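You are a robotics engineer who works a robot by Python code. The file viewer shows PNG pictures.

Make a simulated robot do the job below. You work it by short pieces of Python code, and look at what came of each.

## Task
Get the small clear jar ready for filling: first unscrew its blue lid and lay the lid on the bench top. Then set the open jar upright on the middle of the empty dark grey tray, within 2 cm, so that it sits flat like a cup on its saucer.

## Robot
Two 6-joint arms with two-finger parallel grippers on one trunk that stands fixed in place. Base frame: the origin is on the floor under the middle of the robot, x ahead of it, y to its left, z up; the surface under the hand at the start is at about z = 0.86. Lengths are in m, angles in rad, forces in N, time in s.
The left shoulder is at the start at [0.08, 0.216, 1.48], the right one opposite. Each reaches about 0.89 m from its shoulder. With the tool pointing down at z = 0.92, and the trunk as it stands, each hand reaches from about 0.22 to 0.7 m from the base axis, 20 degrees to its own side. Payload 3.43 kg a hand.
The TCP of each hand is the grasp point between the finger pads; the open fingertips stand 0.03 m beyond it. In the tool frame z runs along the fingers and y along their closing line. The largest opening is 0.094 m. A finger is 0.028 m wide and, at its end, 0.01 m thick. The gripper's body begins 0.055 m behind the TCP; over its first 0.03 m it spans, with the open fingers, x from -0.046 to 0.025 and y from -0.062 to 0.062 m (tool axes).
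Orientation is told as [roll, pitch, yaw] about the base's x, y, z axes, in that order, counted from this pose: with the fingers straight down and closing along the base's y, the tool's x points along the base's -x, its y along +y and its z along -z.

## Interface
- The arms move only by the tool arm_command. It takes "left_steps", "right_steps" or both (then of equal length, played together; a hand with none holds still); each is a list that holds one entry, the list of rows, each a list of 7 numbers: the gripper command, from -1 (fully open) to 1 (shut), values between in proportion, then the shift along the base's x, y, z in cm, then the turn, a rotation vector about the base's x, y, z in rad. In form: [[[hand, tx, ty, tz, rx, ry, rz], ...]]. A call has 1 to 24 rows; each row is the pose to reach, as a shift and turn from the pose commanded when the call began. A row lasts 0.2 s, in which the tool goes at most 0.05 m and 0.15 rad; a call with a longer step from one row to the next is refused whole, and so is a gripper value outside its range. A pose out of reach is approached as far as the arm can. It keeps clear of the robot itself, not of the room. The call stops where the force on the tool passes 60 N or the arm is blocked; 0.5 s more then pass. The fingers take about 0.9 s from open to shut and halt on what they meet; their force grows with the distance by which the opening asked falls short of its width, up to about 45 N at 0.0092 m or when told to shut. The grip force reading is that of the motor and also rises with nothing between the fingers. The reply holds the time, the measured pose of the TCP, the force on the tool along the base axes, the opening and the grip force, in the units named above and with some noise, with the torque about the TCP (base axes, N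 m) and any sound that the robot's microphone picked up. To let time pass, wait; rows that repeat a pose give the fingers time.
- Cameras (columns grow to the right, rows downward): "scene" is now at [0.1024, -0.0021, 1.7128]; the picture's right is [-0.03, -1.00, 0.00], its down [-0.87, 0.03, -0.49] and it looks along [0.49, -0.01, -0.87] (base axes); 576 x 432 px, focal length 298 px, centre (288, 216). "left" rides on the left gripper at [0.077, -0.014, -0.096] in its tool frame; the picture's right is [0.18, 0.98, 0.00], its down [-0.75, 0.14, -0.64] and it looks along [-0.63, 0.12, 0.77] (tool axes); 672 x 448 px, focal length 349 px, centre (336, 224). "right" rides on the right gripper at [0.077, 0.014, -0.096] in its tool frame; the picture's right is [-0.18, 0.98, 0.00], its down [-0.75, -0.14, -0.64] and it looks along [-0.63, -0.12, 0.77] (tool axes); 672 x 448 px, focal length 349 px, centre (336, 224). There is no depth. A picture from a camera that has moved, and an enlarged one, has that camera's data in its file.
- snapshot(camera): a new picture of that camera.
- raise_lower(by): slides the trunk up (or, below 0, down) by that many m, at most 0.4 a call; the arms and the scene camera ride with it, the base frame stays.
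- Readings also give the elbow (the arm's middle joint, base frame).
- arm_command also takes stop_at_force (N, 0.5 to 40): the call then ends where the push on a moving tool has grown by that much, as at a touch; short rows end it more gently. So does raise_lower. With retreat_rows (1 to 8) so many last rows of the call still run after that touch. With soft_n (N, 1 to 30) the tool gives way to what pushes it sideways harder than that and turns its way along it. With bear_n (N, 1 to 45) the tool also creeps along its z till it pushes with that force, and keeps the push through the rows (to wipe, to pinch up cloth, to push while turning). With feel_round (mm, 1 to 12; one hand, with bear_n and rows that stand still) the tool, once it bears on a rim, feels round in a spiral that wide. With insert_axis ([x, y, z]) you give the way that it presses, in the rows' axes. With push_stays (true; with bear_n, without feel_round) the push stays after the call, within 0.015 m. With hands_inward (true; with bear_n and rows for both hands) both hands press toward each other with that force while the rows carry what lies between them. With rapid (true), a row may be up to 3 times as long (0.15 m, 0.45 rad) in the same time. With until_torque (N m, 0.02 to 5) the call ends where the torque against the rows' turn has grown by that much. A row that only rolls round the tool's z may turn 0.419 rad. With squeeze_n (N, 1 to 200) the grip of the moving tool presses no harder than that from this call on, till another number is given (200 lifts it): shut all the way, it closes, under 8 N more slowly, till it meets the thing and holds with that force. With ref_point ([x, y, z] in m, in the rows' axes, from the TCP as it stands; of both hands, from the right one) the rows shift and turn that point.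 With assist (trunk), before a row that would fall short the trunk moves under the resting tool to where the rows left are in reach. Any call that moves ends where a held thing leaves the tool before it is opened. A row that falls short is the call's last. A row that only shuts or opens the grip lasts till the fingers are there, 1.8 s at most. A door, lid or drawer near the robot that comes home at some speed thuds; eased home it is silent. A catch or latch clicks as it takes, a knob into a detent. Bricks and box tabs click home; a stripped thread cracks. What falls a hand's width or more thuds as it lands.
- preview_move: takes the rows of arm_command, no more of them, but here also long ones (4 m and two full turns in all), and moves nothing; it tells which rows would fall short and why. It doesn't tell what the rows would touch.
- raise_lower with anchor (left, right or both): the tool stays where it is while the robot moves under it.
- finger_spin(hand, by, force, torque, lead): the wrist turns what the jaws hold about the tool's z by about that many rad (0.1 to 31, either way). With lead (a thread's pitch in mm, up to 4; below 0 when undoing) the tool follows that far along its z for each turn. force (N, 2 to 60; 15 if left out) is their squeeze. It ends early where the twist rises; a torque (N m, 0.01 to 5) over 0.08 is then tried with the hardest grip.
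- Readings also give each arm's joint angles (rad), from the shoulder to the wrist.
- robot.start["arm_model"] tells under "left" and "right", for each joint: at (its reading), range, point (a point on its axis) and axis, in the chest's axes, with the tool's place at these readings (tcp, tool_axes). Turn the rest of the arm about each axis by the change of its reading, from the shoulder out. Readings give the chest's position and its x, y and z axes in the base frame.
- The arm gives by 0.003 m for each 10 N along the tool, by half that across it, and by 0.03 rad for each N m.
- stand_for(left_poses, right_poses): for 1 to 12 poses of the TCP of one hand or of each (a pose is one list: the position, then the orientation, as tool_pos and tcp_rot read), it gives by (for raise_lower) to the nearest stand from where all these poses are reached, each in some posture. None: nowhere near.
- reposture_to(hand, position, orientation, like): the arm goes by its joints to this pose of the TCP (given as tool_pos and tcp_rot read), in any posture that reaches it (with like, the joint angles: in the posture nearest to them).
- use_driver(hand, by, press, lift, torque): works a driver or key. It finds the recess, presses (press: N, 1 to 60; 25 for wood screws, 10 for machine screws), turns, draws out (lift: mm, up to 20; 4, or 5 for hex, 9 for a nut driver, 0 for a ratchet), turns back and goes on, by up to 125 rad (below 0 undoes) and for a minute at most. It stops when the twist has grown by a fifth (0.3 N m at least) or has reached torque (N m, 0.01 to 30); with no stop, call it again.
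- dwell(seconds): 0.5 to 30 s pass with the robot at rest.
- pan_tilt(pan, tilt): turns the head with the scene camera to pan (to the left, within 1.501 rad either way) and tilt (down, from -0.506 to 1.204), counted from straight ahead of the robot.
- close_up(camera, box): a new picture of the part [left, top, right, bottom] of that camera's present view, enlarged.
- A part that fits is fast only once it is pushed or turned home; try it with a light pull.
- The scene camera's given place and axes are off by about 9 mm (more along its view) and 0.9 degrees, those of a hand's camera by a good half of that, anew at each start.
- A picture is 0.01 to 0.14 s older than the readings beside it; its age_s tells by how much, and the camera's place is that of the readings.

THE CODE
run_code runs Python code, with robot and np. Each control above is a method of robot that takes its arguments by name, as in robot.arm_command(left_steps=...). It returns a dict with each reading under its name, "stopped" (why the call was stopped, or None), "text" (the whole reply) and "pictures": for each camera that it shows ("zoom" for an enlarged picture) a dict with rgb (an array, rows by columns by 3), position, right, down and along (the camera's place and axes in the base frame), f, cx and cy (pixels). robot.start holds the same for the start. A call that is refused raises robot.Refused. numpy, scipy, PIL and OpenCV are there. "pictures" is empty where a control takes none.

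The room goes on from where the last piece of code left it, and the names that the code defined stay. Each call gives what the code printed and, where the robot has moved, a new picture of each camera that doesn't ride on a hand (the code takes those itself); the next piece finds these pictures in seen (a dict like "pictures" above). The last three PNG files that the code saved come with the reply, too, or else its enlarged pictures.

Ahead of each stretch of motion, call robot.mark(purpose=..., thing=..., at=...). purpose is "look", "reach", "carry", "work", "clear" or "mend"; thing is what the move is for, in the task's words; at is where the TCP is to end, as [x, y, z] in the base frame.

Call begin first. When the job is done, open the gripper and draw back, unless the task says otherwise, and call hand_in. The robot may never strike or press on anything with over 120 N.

Request:
begin()

```text
The code runs in /workdir/runs/start0.
time: 0.0
left_tool_pos: [0.6207, 0.1532, 1.1037]
left_tcp_rot: [0.001, -0.001, 0.001]
left_contact_force: [-0.1, -0.1, -0.8]
left_ft_torque: [0.0, 0.05, 0.0]
left_width: 0.094
left_grip_force: 0.1
left_joint angles: [-0.115, 0.62, 0.0, 1.393, 0.0, -2.011, 0.115]
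left_elbow: [0.3188, 0.1871, 1.2069]
right_tool_pos: [0.6827, -0.2161, 1.1636]
right_tcp_rot: [-0.001, 0.0, 0.0]
right_contact_force: [0.4, -0.3, 0.1]
right_ft_torque: [-0.02, -0.01, -0.01]
right_width: 0.0941
right_grip_force: 0.0
right_joint angles: [0.0, 0.855, 0.0, 1.141, 0.0, -1.998, 0.0]
right_elbow: [0.3794, -0.2165, 1.2701]
trunk travel left (down, up): [-0.811, 0.029]
chest position: [0.0003, 0.0005, 1.4789]
chest axes: [[1.0, 0.0, -0.0003], [0.0, 1.0, 0.0], [0.0003, 0.0, 1.0]]
head pan, tilt: [-0.028, 1.063]
at 0 s; pictures: scene
```

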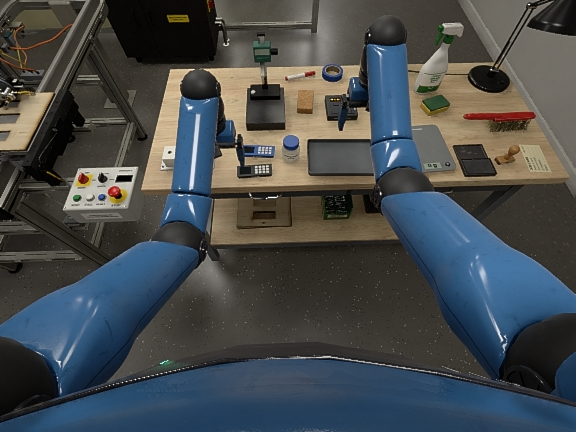

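```python
from PIL import Image
print(robot.start.keys())
print(robot.start['arm_model'])
def save(p,name):
    Image.fromarray(np.asarray(p['rgb']).astype(np.uint8)).save(name)
def info(p):
    print({k:(np.round(v,4).tolist() if k!='rgb' else v.shape) for k,v in p.items()})
z=robot.close_up(camera='scene',box=[220,100,400,200])
P0=z['pictures']['zoom']; info(P0); save(P0,'z0.png')
l=robot.snapshot(camera='left'); r=robot.snapshot(camera='right')
L0=l['pictures']['left']; R0=r['pictures']['right']; save(L0,'l0.png'); save(R0,'r0.png'); info(L0); info(R0)
S0=robot.start['pictures']['scene']; info(S0)
```

```text
dict_keys(['stopped', 'text', 'time', 'left_tool_pos', 'left_tcp_rot', 'left_contact_force', 'left_ft_torque', 'left_width', 'left_grip_force', 'left_joint angles', 'left_elbow', 'right_tool_pos', 'right_tcp_rot', 'right_contact_force', 'right_ft_torque', 'right_width', 'right_grip_force', 'right_joint angles', 'right_elbow', 'trunk travel left (down, up)', 'chest position', 'chest axes', 'head pan, tilt', 'pictures', 'arm_model'])
{'left': {'at': [-0.11589, 0.61907, 0.0, 1.3933, 0.0, -2.0101, 0.11589], 'range': [[-1.8675, 1.8675], [-1.15192, 2.16421], [0.0, 0.0], [0.03491, 2.56563], [-2.86234, 2.86234], [-2.00713, 2.00713], [-3.00197, 3.00197]], 'point': [[0.0795, 0.2157, 0.1021], [0.0795, 0.2157, 0.0002], [0.1422, 0.2084, -0.0883], [0.3184, 0.1879, -0.2734], [0.4254, 0.1754, -0.2634], [0.6193, 0.1528, -0.1711], [0.6195, 0.1528, -0.2411]], 'axis': [[-0.0003, 0.0, 1.0], [-0.1156, -0.9933, 0.0], [0.0, 0.0, 0.0], [-0.1156, -0.9933, 0.0], [-0.8979, 0.1045, -0.4276], [-0.1156, -0.9933, -0.0001], [-0.0025, 0.0002, 1.0]], 'slides': [False, False, False, False, False, False, False], 'tcp': [0.6198, 0.1528, -0.3761], 'tool_axes': [[-1.0, 0.0, -0.0025], [0.0, 1.0, -0.0002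], [0.0025, -0.0002, -1.0]]}, 'right': {'at': [0.0, 0.85591, 0.0, 1.14179, 0.0, -1.9977, 0.00017], 'range': [[-1.8675, 1.8675], [-1.15192, 2.16421], [0.0, 0.0], [0.03491, 2.56563], [-2.86234, 2.86234], [-2.00713, 2.00713], [-3.00197, 3.00197]], 'point': [[0.0795, -0.2156, 0.1021], [0.0795, -0.2156, 0.0002], [0.1616, -0.2156, -0.071], [0.3775, -0.2156, -0.2093], [0.4854, -0.2156, -0.2009], [0.6819, -0.2156, -0.1114], [0.6819, -0.2156, -0.1814]], 'axis': [[0.0003, 0.0, -1.0], [-0.0001, -1.0, 0.0], [0.0, 0.0, 0.0], [-0.0001, -1.0, 0.0], [0.9101, 0.0, 0.4143], [-0.0001, -1.0, 0.0], [0.0004, 0.0, -1.0]], 'slides': [False, False, False, False, False, False, False], 'tcp': [0.682, -0.2156, -0.3164], 'tool_axes': [[-1.0, 0.0002, -0.0004], [0.0002, 1.0, 0.0], [0.0004, 0.0, -1.0]]}}
{'position': [0.1024, -0.0021, 1.7128], 'right': [-0.0287, -0.9996, 0.0], 'down': [-0.8735, 0.0251, -0.4862], 'along': [0.486, -0.014, -0.8738], 'f': 953.7, 'cx': 217.6, 'cy': 427.2, 'age_s': 0.049, 'rgb': (432, 576, 3)}
{'position': [0.5444, 0.1379, 1.1996], 'right': [-0.1834, 0.983, 0.0002], 'down': [0.7528, 0.1404, 0.6431], 'along': [0.6321, 0.118, -0.7659], 'f': 349.2, 'cx': 336.0, 'cy': 224.0, 'age_s': 0.03, 'rgb': (448, 672, 3)}
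{'position': [0.6061, -0.2016, 1.2571], 'right': [0.1832, 0.9831, -0.0002], 'down': [0.7542, -0.1405, 0.6414], 'along': [0.6305, -0.1176, -0.7672], 'f': 349.2, 'cx': 336.0, 'cy': 224.0, 'age_s': 0.028, 'rgb': (448, 672, 3)}
{'position': [0.1024, -0.0021, 1.7128], 'right': [-0.0287, -0.9996, 0.0], 'down': [-0.8735, 0.0251, -0.4862], 'along': [0.486, -0.014, -0.8738], 'f': 298.0, 'cx': 288.0, 'cy': 216.0, 'age_s': 0.049, 'rgb': (432, 576, 3)}
at 0 s; pictures: z0.png, l0.png, r0.png
```

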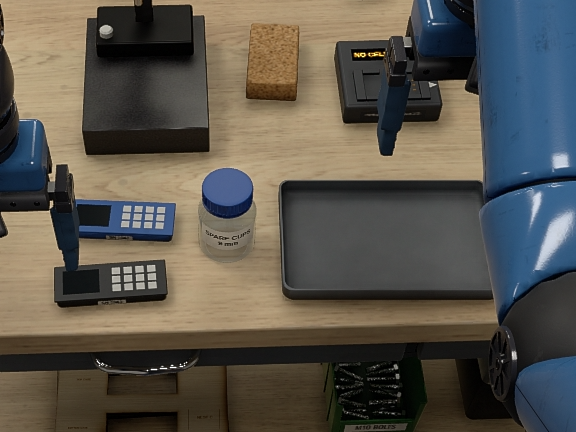

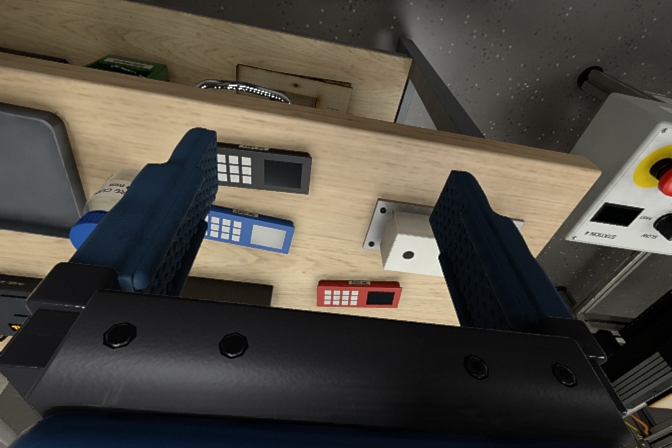

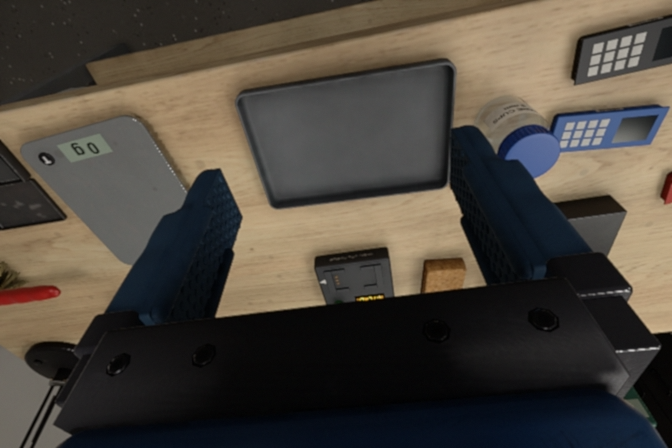

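```python
def ray(p,u,v):
    d=np.array(p['along'])+np.array(p['right'])*(u-p['cx'])/p['f']+np.array(p['down'])*(v-p['cy'])/p['f']
    return np.array(p['position']),d/np.linalg.norm(d)
def onz(p,u,v,z):
    o,d=ray(p,u,v); return o+d*(z-o[2])/d[2]
def proj(p,X):
    d=np.array(X)-np.array(p['position']); w=d@np.array(p['along'])
    return np.array([p['cx']+p['f']*(d@np.array(p['right']))/w,p['cy']+p['f']*(d@np.array(p['down']))/w])
def tri(rays):
    A=np.zeros((3,3));b=np.zeros(3)
    for o,d in rays:
        M=np.eye(3)-np.outer(d,d);A+=M;b+=M@o
    X=np.linalg.solve(A,b)
    return X,[np.linalg.norm((np.eye(3)-np.outer(d,d))@(X-o)) for o,d in rays]
ZS=robot.close_up(camera='scene',box=[259,125,323,173])['pictures']['zoom']; save(ZS,'zs.png'); info(ZS)
ZR=robot.close_up(camera='right',box=[440,85,590,185])['pictures']['zoom']; save(ZR,'zr.png'); info(ZR)
ZL=robot.close_up(camera='left',box=[40,155,190,255])['pictures']['zoom']; save(ZL,'zl.png'); info(ZL)
```

```text
{'position': [0.1024, -0.0021, 1.7128], 'right': [-0.0287, -0.9996, 0.0], 'down': [-0.8735, 0.0251, -0.4862], 'along': [0.486, -0.014, -0.8738], 'f': 2682.3, 'cx': 261.0, 'cy': 819.0, 'age_s': 0.049, 'rgb': (432, 576, 3)}
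{'position': [0.6061, -0.2016, 1.2571], 'right': [0.1832, 0.9831, -0.0002], 'down': [0.7542, -0.1405, 0.6414], 'along': [0.6305, -0.1176, -0.7672], 'f': 1564.2, 'cx': -465.9, 'cy': 622.7, 'age_s': 0.028, 'rgb': (448, 672, 3)}
{'position': [0.5444, 0.1379, 1.1996], 'right': [-0.1834, 0.983, 0.0002], 'down': [0.7528, 0.1404, 0.6431], 'along': [0.6321, 0.118, -0.7659], 'f': 1564.2, 'cx': 1326.1, 'cy': 309.1, 'age_s': 0.03, 'rgb': (448, 672, 3)}
at 0 s; pictures: zs.png, zr.png, zl.png
```

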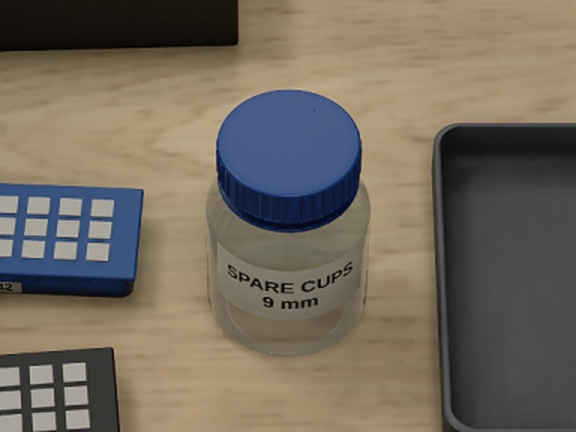

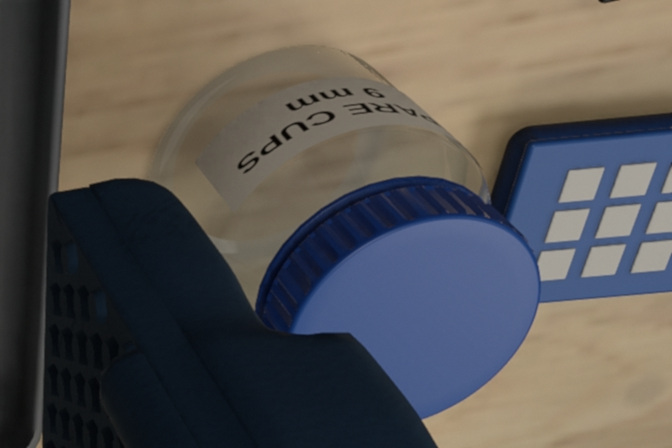

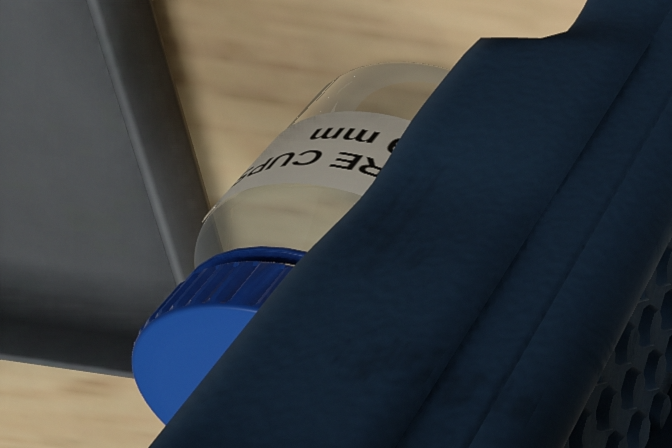

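```python
print('lid',tri([ray(ZS,289,143),ray(ZR,415,322)]))
print('m first', tri([ray(ZS,291,303),ray(ZR,323,100),ray(ZL,354,133)]))
print('S end', tri([ray(ZS,348,271),ray(ZR,246,165)]))
print('CU', tri([ray(ZS,314,284),ray(ZR,310,127),ray(ZL,313,161)]))
print('CU LR', tri([ray(ZR,310,127),ray(ZL,313,161)]))
# tray corners
for a,b in [((282,183),(446,187)),((285,293),(454,62))]:
    print('tray',tri([ray(P0,*a),ray(R0,*b)]))
# black phone corner
print('bphone', tri([ray(P0,165,260),ray(R0,577,83)]))
print('blue phone', tri([ray(P0,175,203),ray(R0,553,152)]))
for z in (0.86,0.875):
  print(z,[np.round(onz(R0,u,v,z),3) for u,v in [(237,94),(455,58),(447,188),(271,208)]])
  print(z,[np.round(onz(P0,u,v,z),3) for u,v in [(280,180),(283,296)]])
for z in (0.93,0.94,0.95): print(z,onz(ZS,289,143,z),np.linalg.norm(onz(ZS,217,145,z)-onz(ZS,361,145,z)),onz(ZR,415,322,z))
print(onz(ZS,289,355,.86),onz(ZS,208,295,.86),onz(ZS,367,295,.86))
for n,(u,v) in dict(e1=(142,191),e2=(568,178),e3=(170,69),blk=(237,177),blk2=(272,164),blu=(274,146),stand=(285,130),stand2=(247,130),cork=(298,114),chg=(327,121),scale=(456,171)).items(): print(n,np.round(onz(S0,u,v,.86),3))
Z1=robot.close_up(camera='scene',box=[140,60,340,210])['pictures']['zoom']; save(Z1,'z1.png')
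Z2=robot.close_up(camera='scene',box=[330,40,570,220])['pictures']['zoom']; save(Z2,'z2.png')
Z3=robot.close_up(camera='right',box=[215,40,485,220])['pictures']['zoom']; save(Z3,'z3.png')
```

```text
lid (array([ 0.81894236, -0.03516808,  0.9433833 ]), [np.float64(0.0049296127111744725), np.float64(0.004929612711174269)])
m first (array([ 0.78072302, -0.04075371,  0.89923035]), [np.float64(0.0078410091623781), np.float64(0.005647207606201317), np.float64(0.003120307836732507)])
S end (array([ 0.79639067, -0.05849059,  0.89685917]), [np.float64(0.004455245042869198), np.float64(0.004455245042869061)])
CU (array([ 0.78323582, -0.04752629,  0.90748484]), [np.float64(0.005792976044380703), np.float64(0.004923829034729008), np.float64(0.002112094431532359)])
CU LR (array([ 0.78284782, -0.05068292,  0.90617713]), [np.float64(0.0021745240682633222), np.float64(0.002174524068263249)])
tray (array([ 0.89439399, -0.10272575,  0.86825563]), [np.float64(0.004528754102082312), np.float64(0.004528754102082293)])
tray (array([ 0.73323758, -0.09691701,  0.87089994]), [np.float64(0.004007304450123743), np.float64(0.004007304450123672)])
bphone (array([0.78093005, 0.03476521, 0.87081819]), [np.float64(0.004881415663675216), np.float64(0.004881415663675385)])
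blue phone (array([0.86154769, 0.02371822, 0.87425382]), [np.float64(0.0043490084280828414), np.float64(0.0043490084280829976)])
0.86 [array([ 0.724, -0.337,  0.86 ]), array([ 0.73 , -0.096,  0.86 ]), array([ 0.897, -0.102,  0.86 ]), array([ 0.886, -0.348,  0.86 ])]
0.86 [array([ 0.913, -0.1  ,  0.86 ]), array([ 0.741, -0.093,  0.86 ])]
0.875 [array([ 0.719, -0.332,  0.875]), array([ 0.725, -0.1  ,  0.875]), array([ 0.886, -0.106,  0.875]), array([ 0.876, -0.343,  0.875])]
0.875 [array([ 0.898, -0.098,  0.875]), array([ 0.73 , -0.091,  0.875])]
0.93 [ 0.83786879 -0.03415152  0.93      ] 0.05591231939511001 [ 0.82230895 -0.03153159  0.93      ]
0.94 [ 0.82847343 -0.03374207  0.94      ] 0.05519805879987357 [ 0.81569908 -0.03673087  0.94      ]
0.95 [ 0.81907807 -0.03333262  0.95      ] 0.054483798204637106 [ 0.80908921 -0.04193015  0.95      ]
[ 0.79009155 -0.03317615  0.86      ] [ 0.82203904 -0.00117161  0.86      ] [ 0.82017617 -0.06605401  0.86      ]
e1 [0.689 0.483 0.86 ]
e2 [ 0.702 -1.007  0.86 ]
e3 [1.351 0.495 0.86 ]
blk [0.739 0.16  0.86 ]
blk2 [0.794 0.036 0.86 ]
blu [0.88  0.028 0.86 ]
stand [ 0.961 -0.015  0.86 ]
stand2 [0.965 0.133 0.86 ]
cork [ 1.048 -0.07   0.86 ]
chg [ 1.005 -0.183  0.86 ]
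scale [ 0.744 -0.621  0.86 ]
at 0 s; pictures: z1.png, z2.png, z3.png
```

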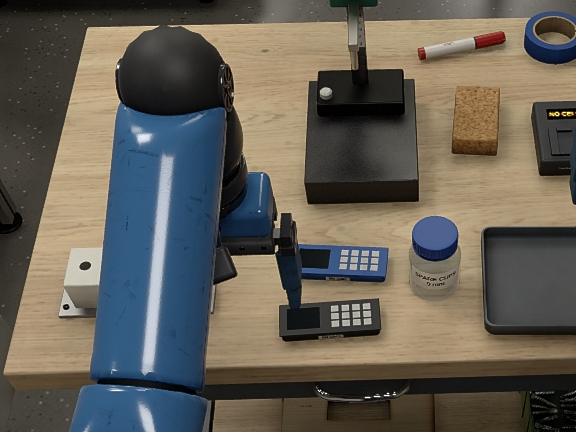

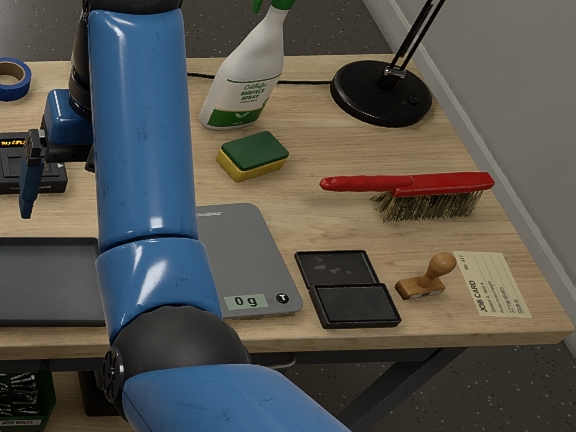

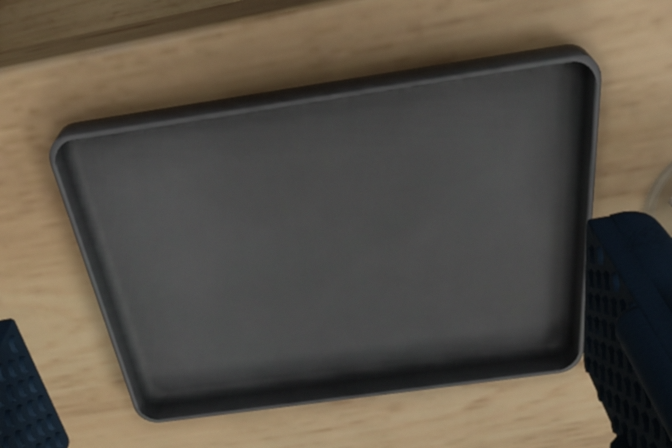

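```python
from scipy.spatial.transform import Rotation as Rot, Slerp
from scipy.optimize import least_squares
AM=robot.start['arm_model']
D0=np.diag([-1.,1,-1])
def Rof(rpy): return Rot.from_euler('xyz',rpy).as_matrix()@D0
def rpyof(R): return Rot.from_matrix(R@D0).as_euler('xyz')
def fk(h,q,cz=1.4789):
    m=AM[h]; R=np.eye(3); t=np.zeros(3); pts=[]
    for i in range(7):
        a=np.array(m['axis'][i]); p=np.array(m['point'][i])
        pts.append(R@p+t+[0,0,cz])
        if np.linalg.norm(a)<.5: continue
        Ri=Rot.from_rotvec(a/np.linalg.norm(a)*(q[i]-m['at'][i])).as_matrix()
        t=t+R@(p-Ri@p); R=R@Ri
    return R@np.array(m['tcp'])+t+[0,0,cz], R@np.array(m['tool_axes']).T, np.array(pts)
IDX=[0,1,3,4,5,6]
def ik(h,p,R,q0,cz):
    rg=np.array(AM[h]['range'])[IDX]
    def full(x):
        q=np.zeros(7);q[IDX]=x;return q
    def f(x):
        P,RR,_=fk(h,full(x),cz)
        return np.r_[P-p,0.2*Rot.from_matrix(RR@R.T).as_rotvec()]
    s=least_squares(f,np.clip(np.array(q0,float)[IDX],rg[:,0]+1e-4,rg[:,1]-1e-4),bounds=(rg[:,0],rg[:,1]))
    return full(s.x),np.linalg.norm(s.fun)
def Rside(head,tilt):
    z=np.array([np.cos(head)*np.cos(tilt),np.sin(head)*np.cos(tilt),-np.sin(tilt)])
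    x=np.array([np.cos(head)*np.sin(tilt),np.sin(head)*np.sin(tilt),np.cos(tilt)])
    return np.c_[x,np.cross(z,x),z]
np.set_printoptions(precision=4,suppress=True,linewidth=160)
print('edge L',[onz(L0,u,v,.86) for u,v in [(0,64),(300,115),(595,170)]])
print('edge R',[onz(R0,u,v,.86) for u,v in [(0,112),(300,52),(530,5)]])
print('black phone L',[onz(L0,u,v,.872) for u,v in [(312,155),(308,194)]],'blue',[onz(L0,u,v,.872) for u,v in [(294,224),(287,254)]],'plate',[onz(L0,u,v,.862) for u,v in [(377,199),(363,247)]],'red',[onz(L0,u,v,.872) for u,v in [(317,285),(402,287)]])
for cz in (1.33,1.30,1.27,1.24):
    print('cz',cz)
    for x in (0.72,0.735,0.75):
        print(' lid',x,*ik('left',np.array([x,.216,.888]),D0,[0,.8,0,.6,0,-1.5,0],cz))
    for hd in (0,0.2,0.4):
        for q0 in ([0,.5,0,.8,1.5,.5,1.5],[0,.5,0,.8,-1.5,.5,-1.5],[0,.5,0,.8,1.5,-.5,1.5],[0,.5,0,.8,-1.5,-.5,-1.5]):
            q,e=ik('right',np.array([.805,-.038,.897]),Rside(hd,.26),q0,cz)
            if e<1e-3: print(' jar',hd,q)
Z1=robot.close_up(camera='scene',box=[170,90,290,180])['pictures']['zoom']; save(Z1,'z1.png')
Z2=robot.close_up(camera='scene',box=[310,45,430,135])['pictures']['zoom']; save(Z2,'z2.png')
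```

```text
edge L [array([ 0.6928, -0.1477,  0.86  ]), array([0.6906, 0.1284, 0.86  ]), array([0.6934, 0.4619, 0.86  ])]
edge R [array([ 0.6928, -0.6174,  0.86  ]), array([ 0.6941, -0.2565,  0.86  ]), array([ 0.6941, -0.0262,  0.86  ])]
black phone L [array([0.7263, 0.1462, 0.872 ]), array([0.7766, 0.1487, 0.872 ])] blue [array([0.8242, 0.1378, 0.872 ]), array([0.8775, 0.1343, 0.872 ])] plate [array([0.7759, 0.2308, 0.862 ]), array([0.8559, 0.2327, 0.862 ])] red [array([0.9322, 0.1825, 0.872 ]), array([0.9141, 0.3038, 0.872 ])]
cz 1.33
 lid 0.72 [ 0.0005  1.0632  0.      0.3267  0.     -1.3902 -0.0005] 1.688996113370532e-12
 lid 0.735 [ 0.0005  1.1181  0.      0.218   0.     -1.3038 -0.0004] 0.00944721961278004
 lid 0.75 [ 0.0005  1.1215  0.      0.218   0.     -1.2723 -0.0004] 0.019694978893022155
 jar 0 [-0.3249  0.7094  0.      0.5597  1.4852  0.3147  1.7473]
 jar 0 [-0.3249  0.7095  0.      0.5595 -1.6563 -0.3148 -1.3944]
 jar 0 [-0.3249  0.7094  0.      0.5597  1.4852  0.3147  1.7473]
 jar 0 [-0.3249  0.7095  0.      0.5595 -1.6563 -0.3148 -1.3944]
 jar 0.2 [-0.2546  0.6595  0.      0.6532  1.6169  0.0527  1.5388]
 jar 0.2 [-0.2546  0.6595  0.      0.6531 -1.5216 -0.0529 -1.6059]
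 jar 0.2 [-0.2546  0.6595  0.      0.6532  1.6169  0.0527  1.5388]
 jar 0.2 [-0.2546  0.6595  0.      0.6531 -1.5216 -0.0529 -1.6059]
 jar 0.4 [-0.183   0.6798  0.      0.6155  1.6148 -0.2099  1.4693]
 jar 0.4 [-0.1829  0.6797  0.      0.6157 -1.5281  0.2098 -1.671 ]
 jar 0.4 [-0.183   0.6798  0.      0.6155  1.6148 -0.2099  1.4693]
 jar 0.4 [-0.1829  0.6797  0.      0.6157 -1.5281  0.2098 -1.671 ]
cz 1.3
 lid 0.72 [ 0.0005  0.989   0.      0.5752  0.     -1.5645 -0.0005] 4.402790939749803e-13
 lid 0.735 [ 0.0005  1.1618  0.      0.218   0.     -1.3714 -0.0004] 0.00246909169041821
 lid 0.75 [ 0.0005  1.1649  0.      0.218   0.     -1.3389 -0.0004] 0.012742613526334514
 jar 0 [-0.3249  0.6461  0.      0.7765  1.9396  0.337   1.2686]
 jar 0 [-0.3249  0.6462  0.      0.7763 -1.2017 -0.3371 -1.8732]
 jar 0 [-0.3249  0.6461  0.      0.7765  1.9396  0.337   1.2686]
 jar 0 [-0.3249  0.6462  0.      0.7763 -1.2017 -0.3371 -1.8732]
 jar 0.2 [-0.2546  0.6104  0.      0.8402  2.7804  0.1498  0.3717]
 jar 0.2 [-0.2546  0.6105  0.      0.84   -0.3602 -0.1499 -2.7709]
 jar 0.2 [-0.2546  0.6104  0.      0.8402  2.7804  0.1498  0.3717]
 jar 0.2 [-0.2546  0.6105  0.      0.84   -0.3602 -0.1499 -2.7709]
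 jar 0.4 [-0.183   0.6255  0.      0.8134  1.0095 -0.2485  2.0898]
 jar 0.4 [-0.1829  0.6254  0.      0.8136 -2.1332  0.2484 -1.0508]
 jar 0.4 [-0.183   0.6255  0.      0.8134  1.0095 -0.2485  2.0898]
 jar 0.4 [-0.1829  0.6254  0.      0.8136 -2.1332  0.2484 -1.0508]
cz 1.27
 lid 0.72 [ 0.0005  0.9751  0.      0.6972  0.0001 -1.6725 -0.0005] 2.456412747581211e-10
 lid 0.735 [ 0.0005  1.0915  0.      0.4602  0.     -1.552  -0.0004] 6.30981055484991e-12
 lid 0.75 [ 0.0005  1.2085  0.      0.218   0.     -1.403  -0.0004] 0.006761194586845747
 jar 0 [-0.3249  0.6177  0.      0.923   2.2105  0.3946  0.9789]
 jar 0 [-0.3249  0.6178  0.      0.9227 -0.9308 -0.3947 -2.163 ]
 jar 0 [-0.3249  0.6177  0.      0.923   2.2105  0.3946  0.9789]
 jar 0 [-0.3249  0.6178  0.      0.9227 -0.9308 -0.3947 -2.163 ]
 jar 0.2 [-0.2546  0.5873  0.      0.9758 -0.2074 -0.2584 -2.9267]
 jar 0.2 [-0.2546  0.5873  0.      0.9758 -0.2074 -0.2584 -2.9267]
 jar 0.4 [-0.183   0.6002  0.      0.9534  0.7123 -0.3243  2.3991]
 jar 0.4 [-0.1829  0.6001  0.      0.9537 -2.43    0.3242 -0.7417]
 jar 0.4 [-0.183   0.6002  0.      0.9534  0.7123 -0.3243  2.3991]
 jar 0.4 [-0.1829  0.6001  0.      0.9537 -2.43    0.3242 -0.7417]
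cz 1.24
 lid 0.72 [ 0.0005  0.9801  0.      0.7811  0.0001 -1.7614 -0.0005] 2.870048367324774e-12
 lid 0.735 [ 0.0005  1.0708  0.      0.597   0.     -1.668  -0.0005] 1.4432790840927965e-10
 lid 0.75 [ 0.0005  1.2522  0.      0.2179  0.     -1.4643 -0.0004] 0.0017322524659898304
 jar 0 [-0.3249  0.6064  0.      1.037   2.3792  0.463   0.7936]
 jar 0 [-0.3249  0.6065  0.      1.0368 -0.7621 -0.463  -2.3482]
 jar 0 [-0.3249  0.6064  0.      1.037   2.3792  0.463   0.7936]
 jar 0 [-0.3249  0.6065  0.      1.0368 -0.7621 -0.463  -2.3482]
 jar 0.2 [-0.2546  0.579   0.      1.0842 -0.1511 -0.357  -2.9857]
 jar 0.2 [-0.2546  0.579   0.      1.0842 -0.1511 -0.357  -2.9857]
 jar 0.4 [-0.183   0.5907  0.      1.0641  0.5553 -0.4061  2.567 ]
 jar 0.4 [-0.1829  0.5906  0.      1.0644 -2.5869  0.406  -0.574 ]
 jar 0.4 [-0.183   0.5907  0.      1.0641  0.5553 -0.4061  2.567 ]
 jar 0.4 [-0.1829  0.5906  0.      1.0644 -2.5869  0.406  -0.574 ]
at 0 s; pictures: z1.png, z2.png
```

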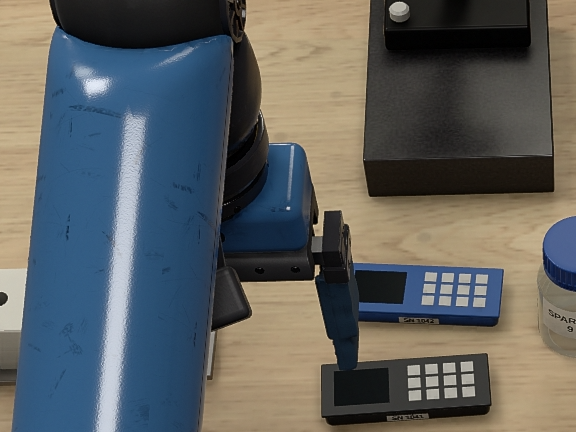

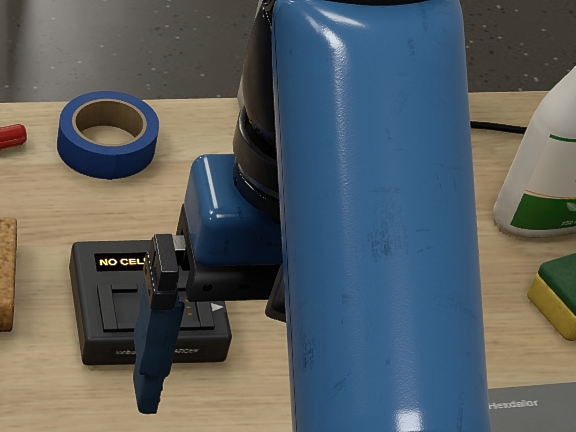

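```python
Z1=robot.close_up(camera='scene',box=[300,152,348,188])['pictures']['zoom']; save(Z1,'z1.png'); info(Z1)
Z2=robot.close_up(camera='left',box=[0,40,180,160])['pictures']['zoom']; save(Z2,'z2.png'); info(Z2)
import cv2
def circ(c,r,n=72,ax=None):
    t=np.linspace(0,2*np.pi,n); return np.array(c)+r*np.c_[np.cos(t),np.sin(t),0*t]
def over(p,curves,name=None,dots=True):
    im=np.ascontiguousarray(np.asarray(p['rgb']).astype(np.uint8)).copy()
    for c in curves:
        for X in c:
            u=proj(p,X)
            if np.all(np.abs(u)<5000): cv2.circle(im,(int(round(u[0])),int(round(u[1]))),1,(255,0,0),-1)
    if name: Image.fromarray(im).save(name)
    return im
def jarcurves(x,y,z0,H=.083,rl=.0275,rb=.031,hl=.016,hb=.056):
    return [circ([x,y,z0],rb),circ([x,y,z0+hb],rb),circ([x,y,z0+H],rl),circ([x,y,z0+H-hl],rl)]
c=onz(ZS,289,143,.946); a=over(ZS,jarcurves(c[0],c[1],.86,H=.086))
c2=onz(ZR,415,322,.946); b=over(ZR,jarcurves(c2[0],c2[1],.86,H=.086)); print(c,c2)
Image.fromarray(np.hstack([a,b[:432]])).save('o.png')
```

```text
{'position': [0.1024, -0.0021, 1.7128], 'right': [-0.0287, -0.9996, 0.0], 'down': [-0.8735, 0.0251, -0.4862], 'along': [0.486, -0.014, -0.8738], 'f': 3576.4, 'cx': -144.0, 'cy': 768.0, 'age_s': 0.049, 'rgb': (432, 576, 3)}
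{'position': [0.5444, 0.1379, 1.1996], 'right': [-0.1834, 0.983, 0.0002], 'down': [0.7528, 0.1404, 0.6431], 'along': [0.6321, 0.118, -0.7659], 'f': 1303.5, 'cx': 1254.4, 'cy': 686.9, 'age_s': 0.03, 'rgb': (448, 672, 3)}
[ 0.8228 -0.0335  0.946 ] [ 0.8117 -0.0399  0.946 ]
at 0 s; pictures: z1.png, z2.png, o.png
```

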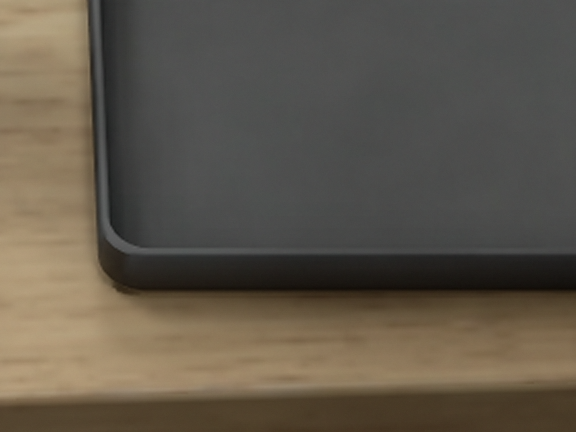

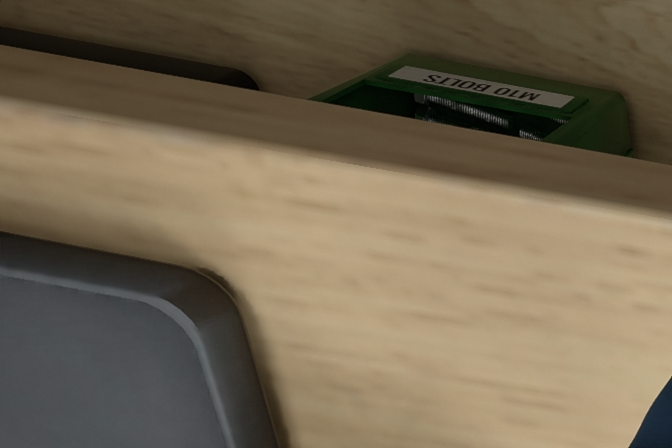

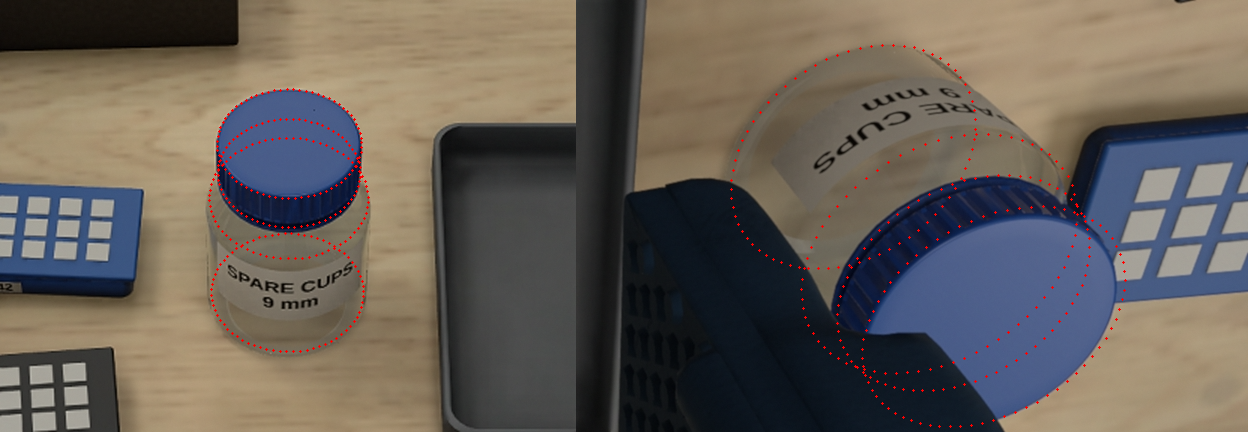

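```python
CMD={'left':(np.array([0.6207,0.1532,1.1037]),D0.copy()),'right':(np.array([0.6827,-0.2161,1.1636]),D0.copy())}
GR={'left':-1,'right':-1}
def Rdown(psi): return Rot.from_euler('z',psi).as_matrix()@D0
def ease(n,a=0.25):
    t=(np.arange(n)+.5)/n; v=np.minimum(1,np.minimum(t,1-t)/a) if a>0 else np.ones(n); return np.cumsum(v)/v.sum()
def gof(w): return float(np.clip(1-2*w/0.094,-1,1))
def line(h,p,R,n,g=None,a=.25,rv=None):
    p0,R0_=CMD[h]
    if rv is None: rv=Rot.from_matrix(R@R0_.T).as_rotvec()
    g=GR[h] if g is None else g
    return [[g,*(100*s*(np.array(p)-p0)),*(s*rv)] for s in ease(n,a)]
def check(h,rows,q,cz,every=3):
    p0,R0_=CMD[h]
    for i,r in enumerate(rows):
        q,e=ik(h,p0+np.array(r[1:4])/100,Rot.from_rotvec(r[4:]).as_matrix()@R0_,q,cz)
        if i%every==every-1 or e>1e-3: print(i,q,round(e,4),fk(h,q,cz)[2][[3,5]].round(3).tolist())
    return q
AL=np.radians(16)
Rg=Rside(0,AL)
rv=Rot.from_matrix(Rg@D0.T).as_rotvec(); print(rv)
for s in (1,-1):
    print('dir',s)
    rows=line('right',[0.70,-0.04,1.165],Rg,24,a=.1,rv=s*rv)
    check('right',rows,robot.start['right_joint angles'],1.4789)
    print(robot.preview_move(right_steps=[[list(map(float,r)) for r in rows]])['text'])
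lrows=line('left',[0.715,0.135,1.06],Rdown(-2.1),24)
ql=check('left',lrows,robot.start['left_joint angles'],1.4789,8)
print(ik('left',np.array([0.715,0.135,1.06]),Rdown(-2.1),ql,1.26))
```

```text
[ 1.8907 -0.     -2.509 ]
dir 1
2 [ 0.0299  0.8514  0.      1.1462  0.1737 -1.9801  0.2535] 0.0 [[0.376, -0.224, 1.268], [0.681, -0.234, 1.366]]
5 [ 0.0697  0.7848  0.      1.228   0.4291 -1.89    0.6602] 0.0 [[0.361, -0.235, 1.249], [0.663, -0.256, 1.351]]
8 [ 0.0879  0.6686  0.      1.3639  0.6118 -1.7186  1.0459] 0.0 [[0.332, -0.238, 1.218], [0.632, -0.264, 1.326]]
11 [ 0.0696  0.5275  0.      1.5117  0.6908 -1.4684  1.4145] 0.0 [[0.293, -0.23, 1.185], [0.593, -0.251, 1.295]]
14 [-0.0002  0.391   0.      1.6327  0.6384 -1.1574  1.8081] 0.0 [[0.252, -0.216, 1.158], [0.554, -0.216, 1.264]]
17 [-0.1276  0.2961  0.      1.6935  0.3809 -0.8414  2.3398] 0.0 [[0.22, -0.198, 1.143], [0.522, -0.159, 1.239]]
20 [-0.2556  0.2772  0.      1.6753 -0.0404 -0.6774  3.002 ] 0.0143 [[0.21, -0.182, 1.141], [0.508, -0.103, 1.225]]
21 [-0.2415  0.2782  0.      1.6579  0.0297 -0.6389  3.002 ] 0.0412 [[0.211, -0.183, 1.141], [0.512, -0.109, 1.22]]
22 [-0.2333  0.2775  0.      1.6413  0.0776 -0.6021  3.002 ] 0.0578 [[0.211, -0.184, 1.141], [0.514, -0.112, 1.214]]
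23 [-0.2307  0.2771  0.      1.6346  0.0946 -0.5873  3.002 ] 0.0633 [[0.211, -0.185, 1.141], [0.514, -0.114, 1.212]]
right hand would fall short: row 21, 22, 23, 24 (row 21: joint 6 at its end (1 is at the shoulder); short by 0.005 m and 0.07 rad; another posture of the arm reaches the last pose; with assist the robot looks for a place from which the rows are in reach)
dir -1
2 [-0.0777  0.8564  0.      1.1362 -0.1743 -1.9828 -0.2058] 0.0 [[0.377, -0.192, 1.27], [0.681, -0.169, 1.366]]
5 [-0.1999  0.8177  0.      1.1641 -0.4416 -1.9121 -0.5328] 0.0 [[0.364, -0.158, 1.258], [0.663, -0.097, 1.351]]
8 [-0.3068  0.7425  0.      1.226  -0.6668 -1.7865 -0.845 ] 0.0 [[0.339, -0.133, 1.237], [0.632, -0.041, 1.326]]
11 [-0.3898  0.6411  0.      1.3119 -0.8327 -1.6087 -1.1448] 0.0 [[0.308, -0.122, 1.211], [0.593, -0.005, 1.295]]
14 [-0.4409  0.5278  0.      1.4093 -0.9255 -1.3844 -1.4457] 0.0 [[0.274, -0.124, 1.185], [0.554, 0.008, 1.264]]
17 [-0.4536  0.4206  0.      1.5036 -0.924  -1.1259 -1.7803] 0.0 [[0.243, -0.136, 1.163], [0.522, 0.0, 1.239]]
20 [-0.4261  0.341   0.      1.5793 -0.7769 -0.8664 -2.217 ] 0.0 [[0.222, -0.151, 1.15], [0.505, -0.022, 1.224]]
23 [-0.3931  0.3154  0.      1.6094 -0.5762 -0.7421 -2.581 ] 0.0 [[0.216, -0.159, 1.146], [0.503, -0.04, 1.222]]
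every row is in reach
7 [-0.1185  0.6928  0.      1.223   0.0001 -1.916  -0.4648] 0.0 [[0.338, 0.185, 1.224], [0.647, 0.148, 1.297]]
15 [-0.1235  0.8391  0.      0.8868  0.0001 -1.7262 -1.3931] 0.0 [[0.372, 0.179, 1.265], [0.689, 0.14, 1.277]]
23 [-0.1263  0.997   0.      0.5372  0.0001 -1.5344 -1.9737] 0.0 [[0.401, 0.175, 1.314], [0.715, 0.135, 1.265]]
(array([-0.1263,  1.1986,  0.    ,  0.8007,  0.0001, -2.0071, -1.9737]), np.float64(0.013812683668280371))
at 0 s; pictures: scene
```

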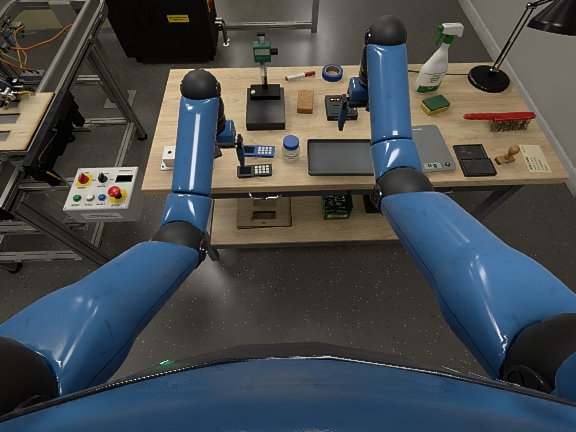

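```python
for cz in (1.4789,1.29,1.275,1.26):
    for z in (0.888,0.98,1.01,1.04,1.06):
        ok=[d for d in np.arange(.5,.69,.005) if ik('left',np.array([.0795+d,.2157,z]),D0,[0,1,0,.7,0,-1.7,0],cz)[1]<2e-4]
        print(cz,z,(round(min(ok),3),round(max(ok),3)) if ok else None)
```

```text
1.4789 0.888 (np.float64(0.5), np.float64(0.56))
1.4789 0.98 (np.float64(0.5), np.float64(0.615))
1.4789 1.01 (np.float64(0.5), np.float64(0.63))
1.4789 1.04 (np.float64(0.5), np.float64(0.64))
1.4789 1.06 (np.float64(0.5), np.float64(0.645))
1.29 0.888 (np.float64(0.515), np.float64(0.655))
1.29 0.98 (np.float64(0.605), np.float64(0.675))
1.29 1.01 (np.float64(0.625), np.float64(0.68))
1.29 1.04 (np.float64(0.64), np.float64(0.68))
1.29 1.06 (np.float64(0.65), np.float64(0.68))
1.275 0.888 (np.float64(0.535), np.float64(0.655))
1.275 0.98 (np.float64(0.615), np.float64(0.675))
1.275 1.01 (np.float64(0.635), np.float64(0.68))
1.275 1.04 (np.float64(0.645), np.float64(0.68))
1.275 1.06 (np.float64(0.655), np.float64(0.68))
1.26 0.888 (np.float64(0.555), np.float64(0.66))
1.26 0.98 (np.float64(0.625), np.float64(0.68))
1.26 1.01 (np.float64(0.64), np.float64(0.68))
1.26 1.04 (np.float64(0.65), np.float64(0.68))
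1.26 1.06 (np.float64(0.655), np.float64(0.68))
at 0 s; pictures: none, as the robot has not moved
```

```python
def go(left=None,right=None,quiet=False,**kw):
    a={}
    if left is not None: a['left_steps']=[[list(map(float,r)) for r in left]]
    if right is not None: a['right_steps']=[[list(map(float,r)) for r in right]]
    o=robot.arm_command(**a,**kw)
    for h,rows in (('left',left),('right',right)):
        if rows is None: continue
        GR[h]=rows[-1][0]
        if o['stopped']: CMD[h]=(np.array(o[h+'_tool_pos']),Rof(o[h+'_tcp_rot']))
        else:
            p0,R0_=CMD[h]; r=rows[-1]; CMD[h]=(p0+np.array(r[1:4])/100,Rot.from_rotvec(r[4:]).as_matrix()@R0_)
    if not quiet: print(o['text'])
    return o
def prev(left=None,right=None):
    a={}
    if left is not None: a['left_steps']=[[list(map(float,r)) for r in left]]
    if right is not None: a['right_steps']=[[list(map(float,r)) for r in right]]
    t=robot.preview_move(**a)['text']; print(t); return t
rows=line('right',[0.70,-0.04,1.15],Rg,24,a=.1,rv=-rv)
lrows=line('left',[0.73,0.16,1.22],Rdown(-2.1),24)
t=prev(lrows,rows)
if 'every row' in t:
    robot.mark(purpose='reach',thing='small clear jar',at=[0.798,-0.04,0.908])
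    o=go(lrows,rows)
    L1=robot.snapshot(camera='left')['pictures']['left']; save(L1,'l1.png')
    R1=robot.snapshot(camera='right')['pictures']['right']; save(R1,'r1.png')
    Z1=robot.close_up(camera='scene',box=[170,30,370,180])['pictures']['zoom']; save(Z1,'z1.png')
    o1=o
```

```text
every row is in reach
time: 5.2
left_tool_pos: [0.7292, 0.1601, 1.2187]
left_tcp_rot: [0.002, -0.002, -2.099]
left_contact_force: [0.1, 0.8, 0.0]
left_ft_torque: [0.0, 0.0, -0.01]
left_width: 0.094
left_grip_force: 0.0
left_joint angles: [-0.086, 1.108, 0.0, 0.813, 0.003, -1.922, -2.014]
left_elbow: [0.417, 0.1858, 1.3514]
right_tool_pos: [0.7001, -0.0398, 1.1481]
right_tcp_rot: [0.006, 1.291, -3.137]
right_contact_force: [0.0, 0.7, 0.2]
right_ft_torque: [0.0, 0.04, 0.0]
right_width: 0.0941
right_grip_force: 0.0
right_joint angles: [-0.394, 0.305, 0.0, 1.573, -0.607, -0.707, -2.541]
right_elbow: [0.2135, -0.1589, 1.1437]
left joints allow a turn about the tool's z of: [0.873, -4.887]
right joints allow a turn about the tool's z of: [5.411, -0.349]
trunk travel left (down, up): [-0.811, 0.029]
chest position: [0.0004, 0.0006, 1.4789]
chest axes: [[1.0, 0.0, -0.0004], [0.0, 1.0, 0.0], [0.0004, 0.0, 1.0]]
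head pan, tilt: [-0.028, 1.063]
at 5 s; pictures: scene, l1.png, r1.png, z1.png
```

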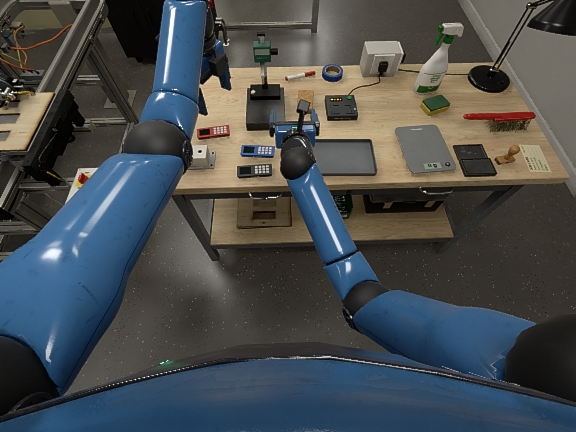

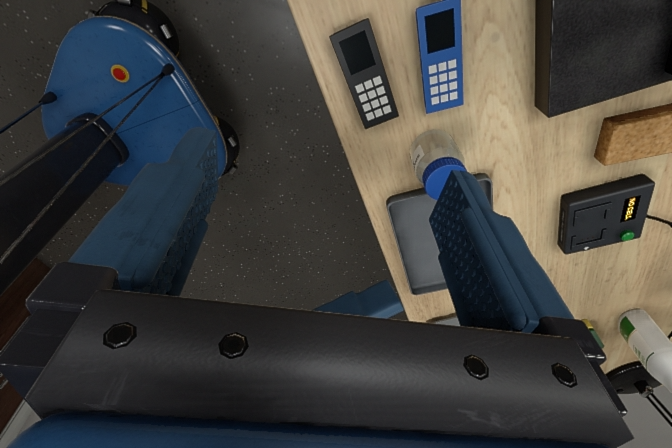

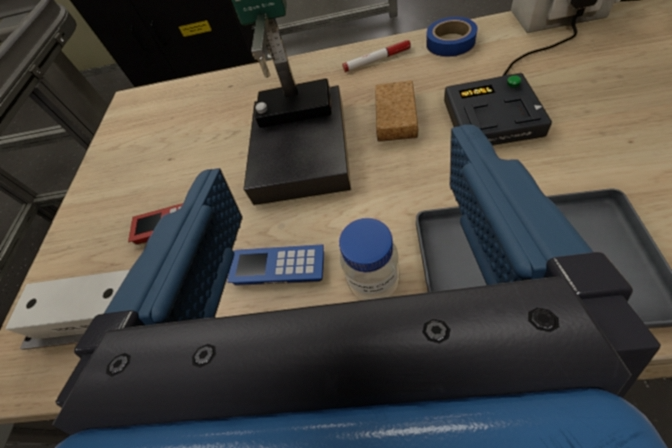

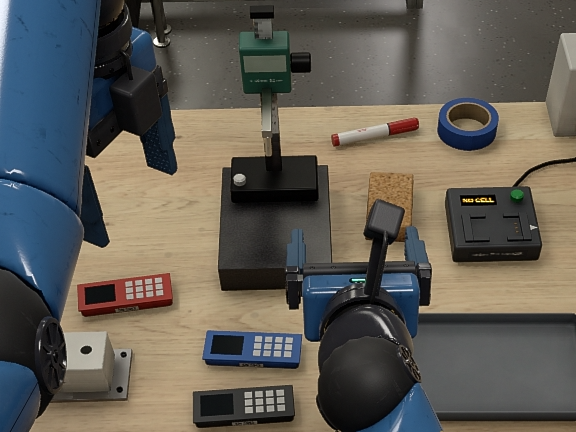

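```python
GL=robot.close_up(camera='scene',box=[165,30,285,120])['pictures']['zoom']
GRt=robot.close_up(camera='scene',box=[245,92,345,167])['pictures']['zoom']
def toolpose(o,h): return np.array(o[h+'_tool_pos']),Rof(o[h+'_tcp_rot'])
def boxc(o,h,lo,hi,n=14):
    p,R=toolpose(o,h); out=[]
    import itertools
    C=[np.array(c) for c in itertools.product(*zip(lo,hi))]
    for a in C:
        for b in C:
            if (a!=b).sum()==1 and a.sum()<b.sum(): out.append([p+R@(a+(b-a)*s) for s in np.linspace(0,1,n)])
    return out
a=over(GL,boxc(o1,'left',[-.046,-.062,-.085],[.025,.062,-.055])+[[L1['position']]])
b=over(GRt,boxc(o1,'right',[-.046,-.062,-.085],[.025,.062,-.055])+[[R1['position']]])
Image.fromarray(np.hstack([a,b])).save('o.png')
ZR1=robot.close_up(camera='right',box=[300,210,435,300])['pictures']['zoom']; save(ZR1,'zr.png')
ZL1=robot.close_up(camera='left',box=[370,120,505,210])['pictures']['zoom']; save(ZL1,'zl.png')
S1=seen['scene']
```

```text
at 5 s; pictures: o.png, zr.png, zl.png
```

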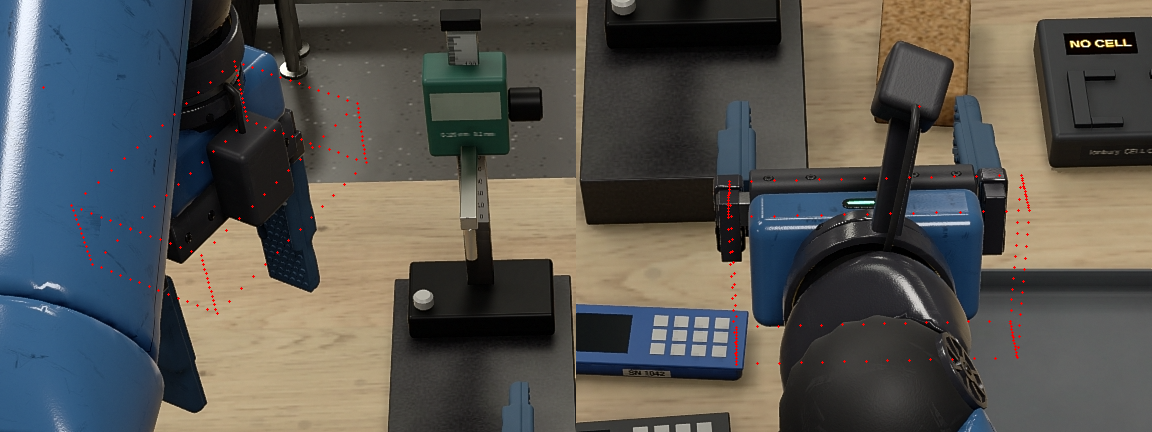

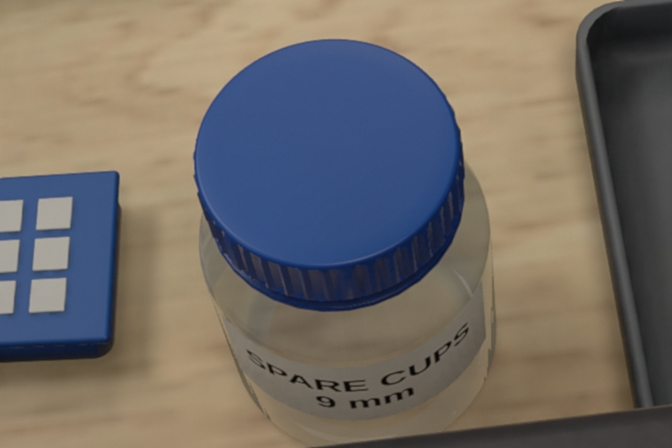

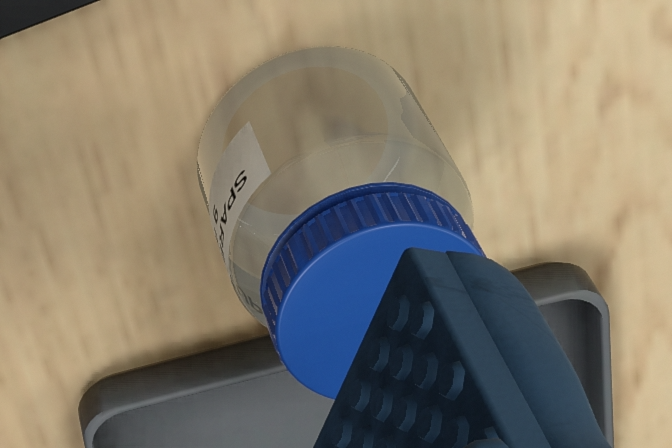

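```python
robot.mark(purpose='reach',thing='small clear jar',at=[0.798,-0.04,0.908])
o=robot.raise_lower(by=-0.2); print(o['text'])
for h in CMD: CMD[h]=(CMD[h][0]+[0,0,-.2],CMD[h][1])
o2=o
L2=robot.snapshot(camera='left')['pictures']['left']; save(L2,'l1.png')
R2=robot.snapshot(camera='right')['pictures']['right']; save(R2,'r1.png')
```

```text
time: 8.2
left_tool_pos: [0.7306, 0.1593, 1.0197]
left_tcp_rot: [0.002, -0.002, -2.099]
left_contact_force: [0.6, 0.1, 0.4]
left_ft_torque: [0.01, 0.0, 0.0]
left_width: 0.094
left_grip_force: 0.1
left_joint angles: [-0.084, 1.11, 0.0, 0.81, 0.003, -1.92, -2.014]
left_elbow: [0.4202, 0.1888, 1.1485]
right_tool_pos: [0.7009, -0.0396, 0.9493]
right_tcp_rot: [0.0, 1.29, 3.138]
right_contact_force: [-0.3, -0.7, -0.2]
right_ft_torque: [0.01, 0.01, 0.0]
right_width: 0.0941
right_grip_force: 0.0
right_joint angles: [-0.394, 0.307, 0.0, 1.574, -0.607, -0.709, -2.539]
right_elbow: [0.2133, -0.1596, 0.9462]
trunk travel left (down, up): [-0.611, 0.229]
chest position: [0.0009, 0.0003, 1.2797]
chest axes: [[1.0, 0.0, 0.0001], [0.0, 1.0, 0.0], [-0.0001, 0.0, 1.0]]
head pan, tilt: [-0.028, 1.063]
at 8 s; pictures: scene, l1.png, r1.png
```

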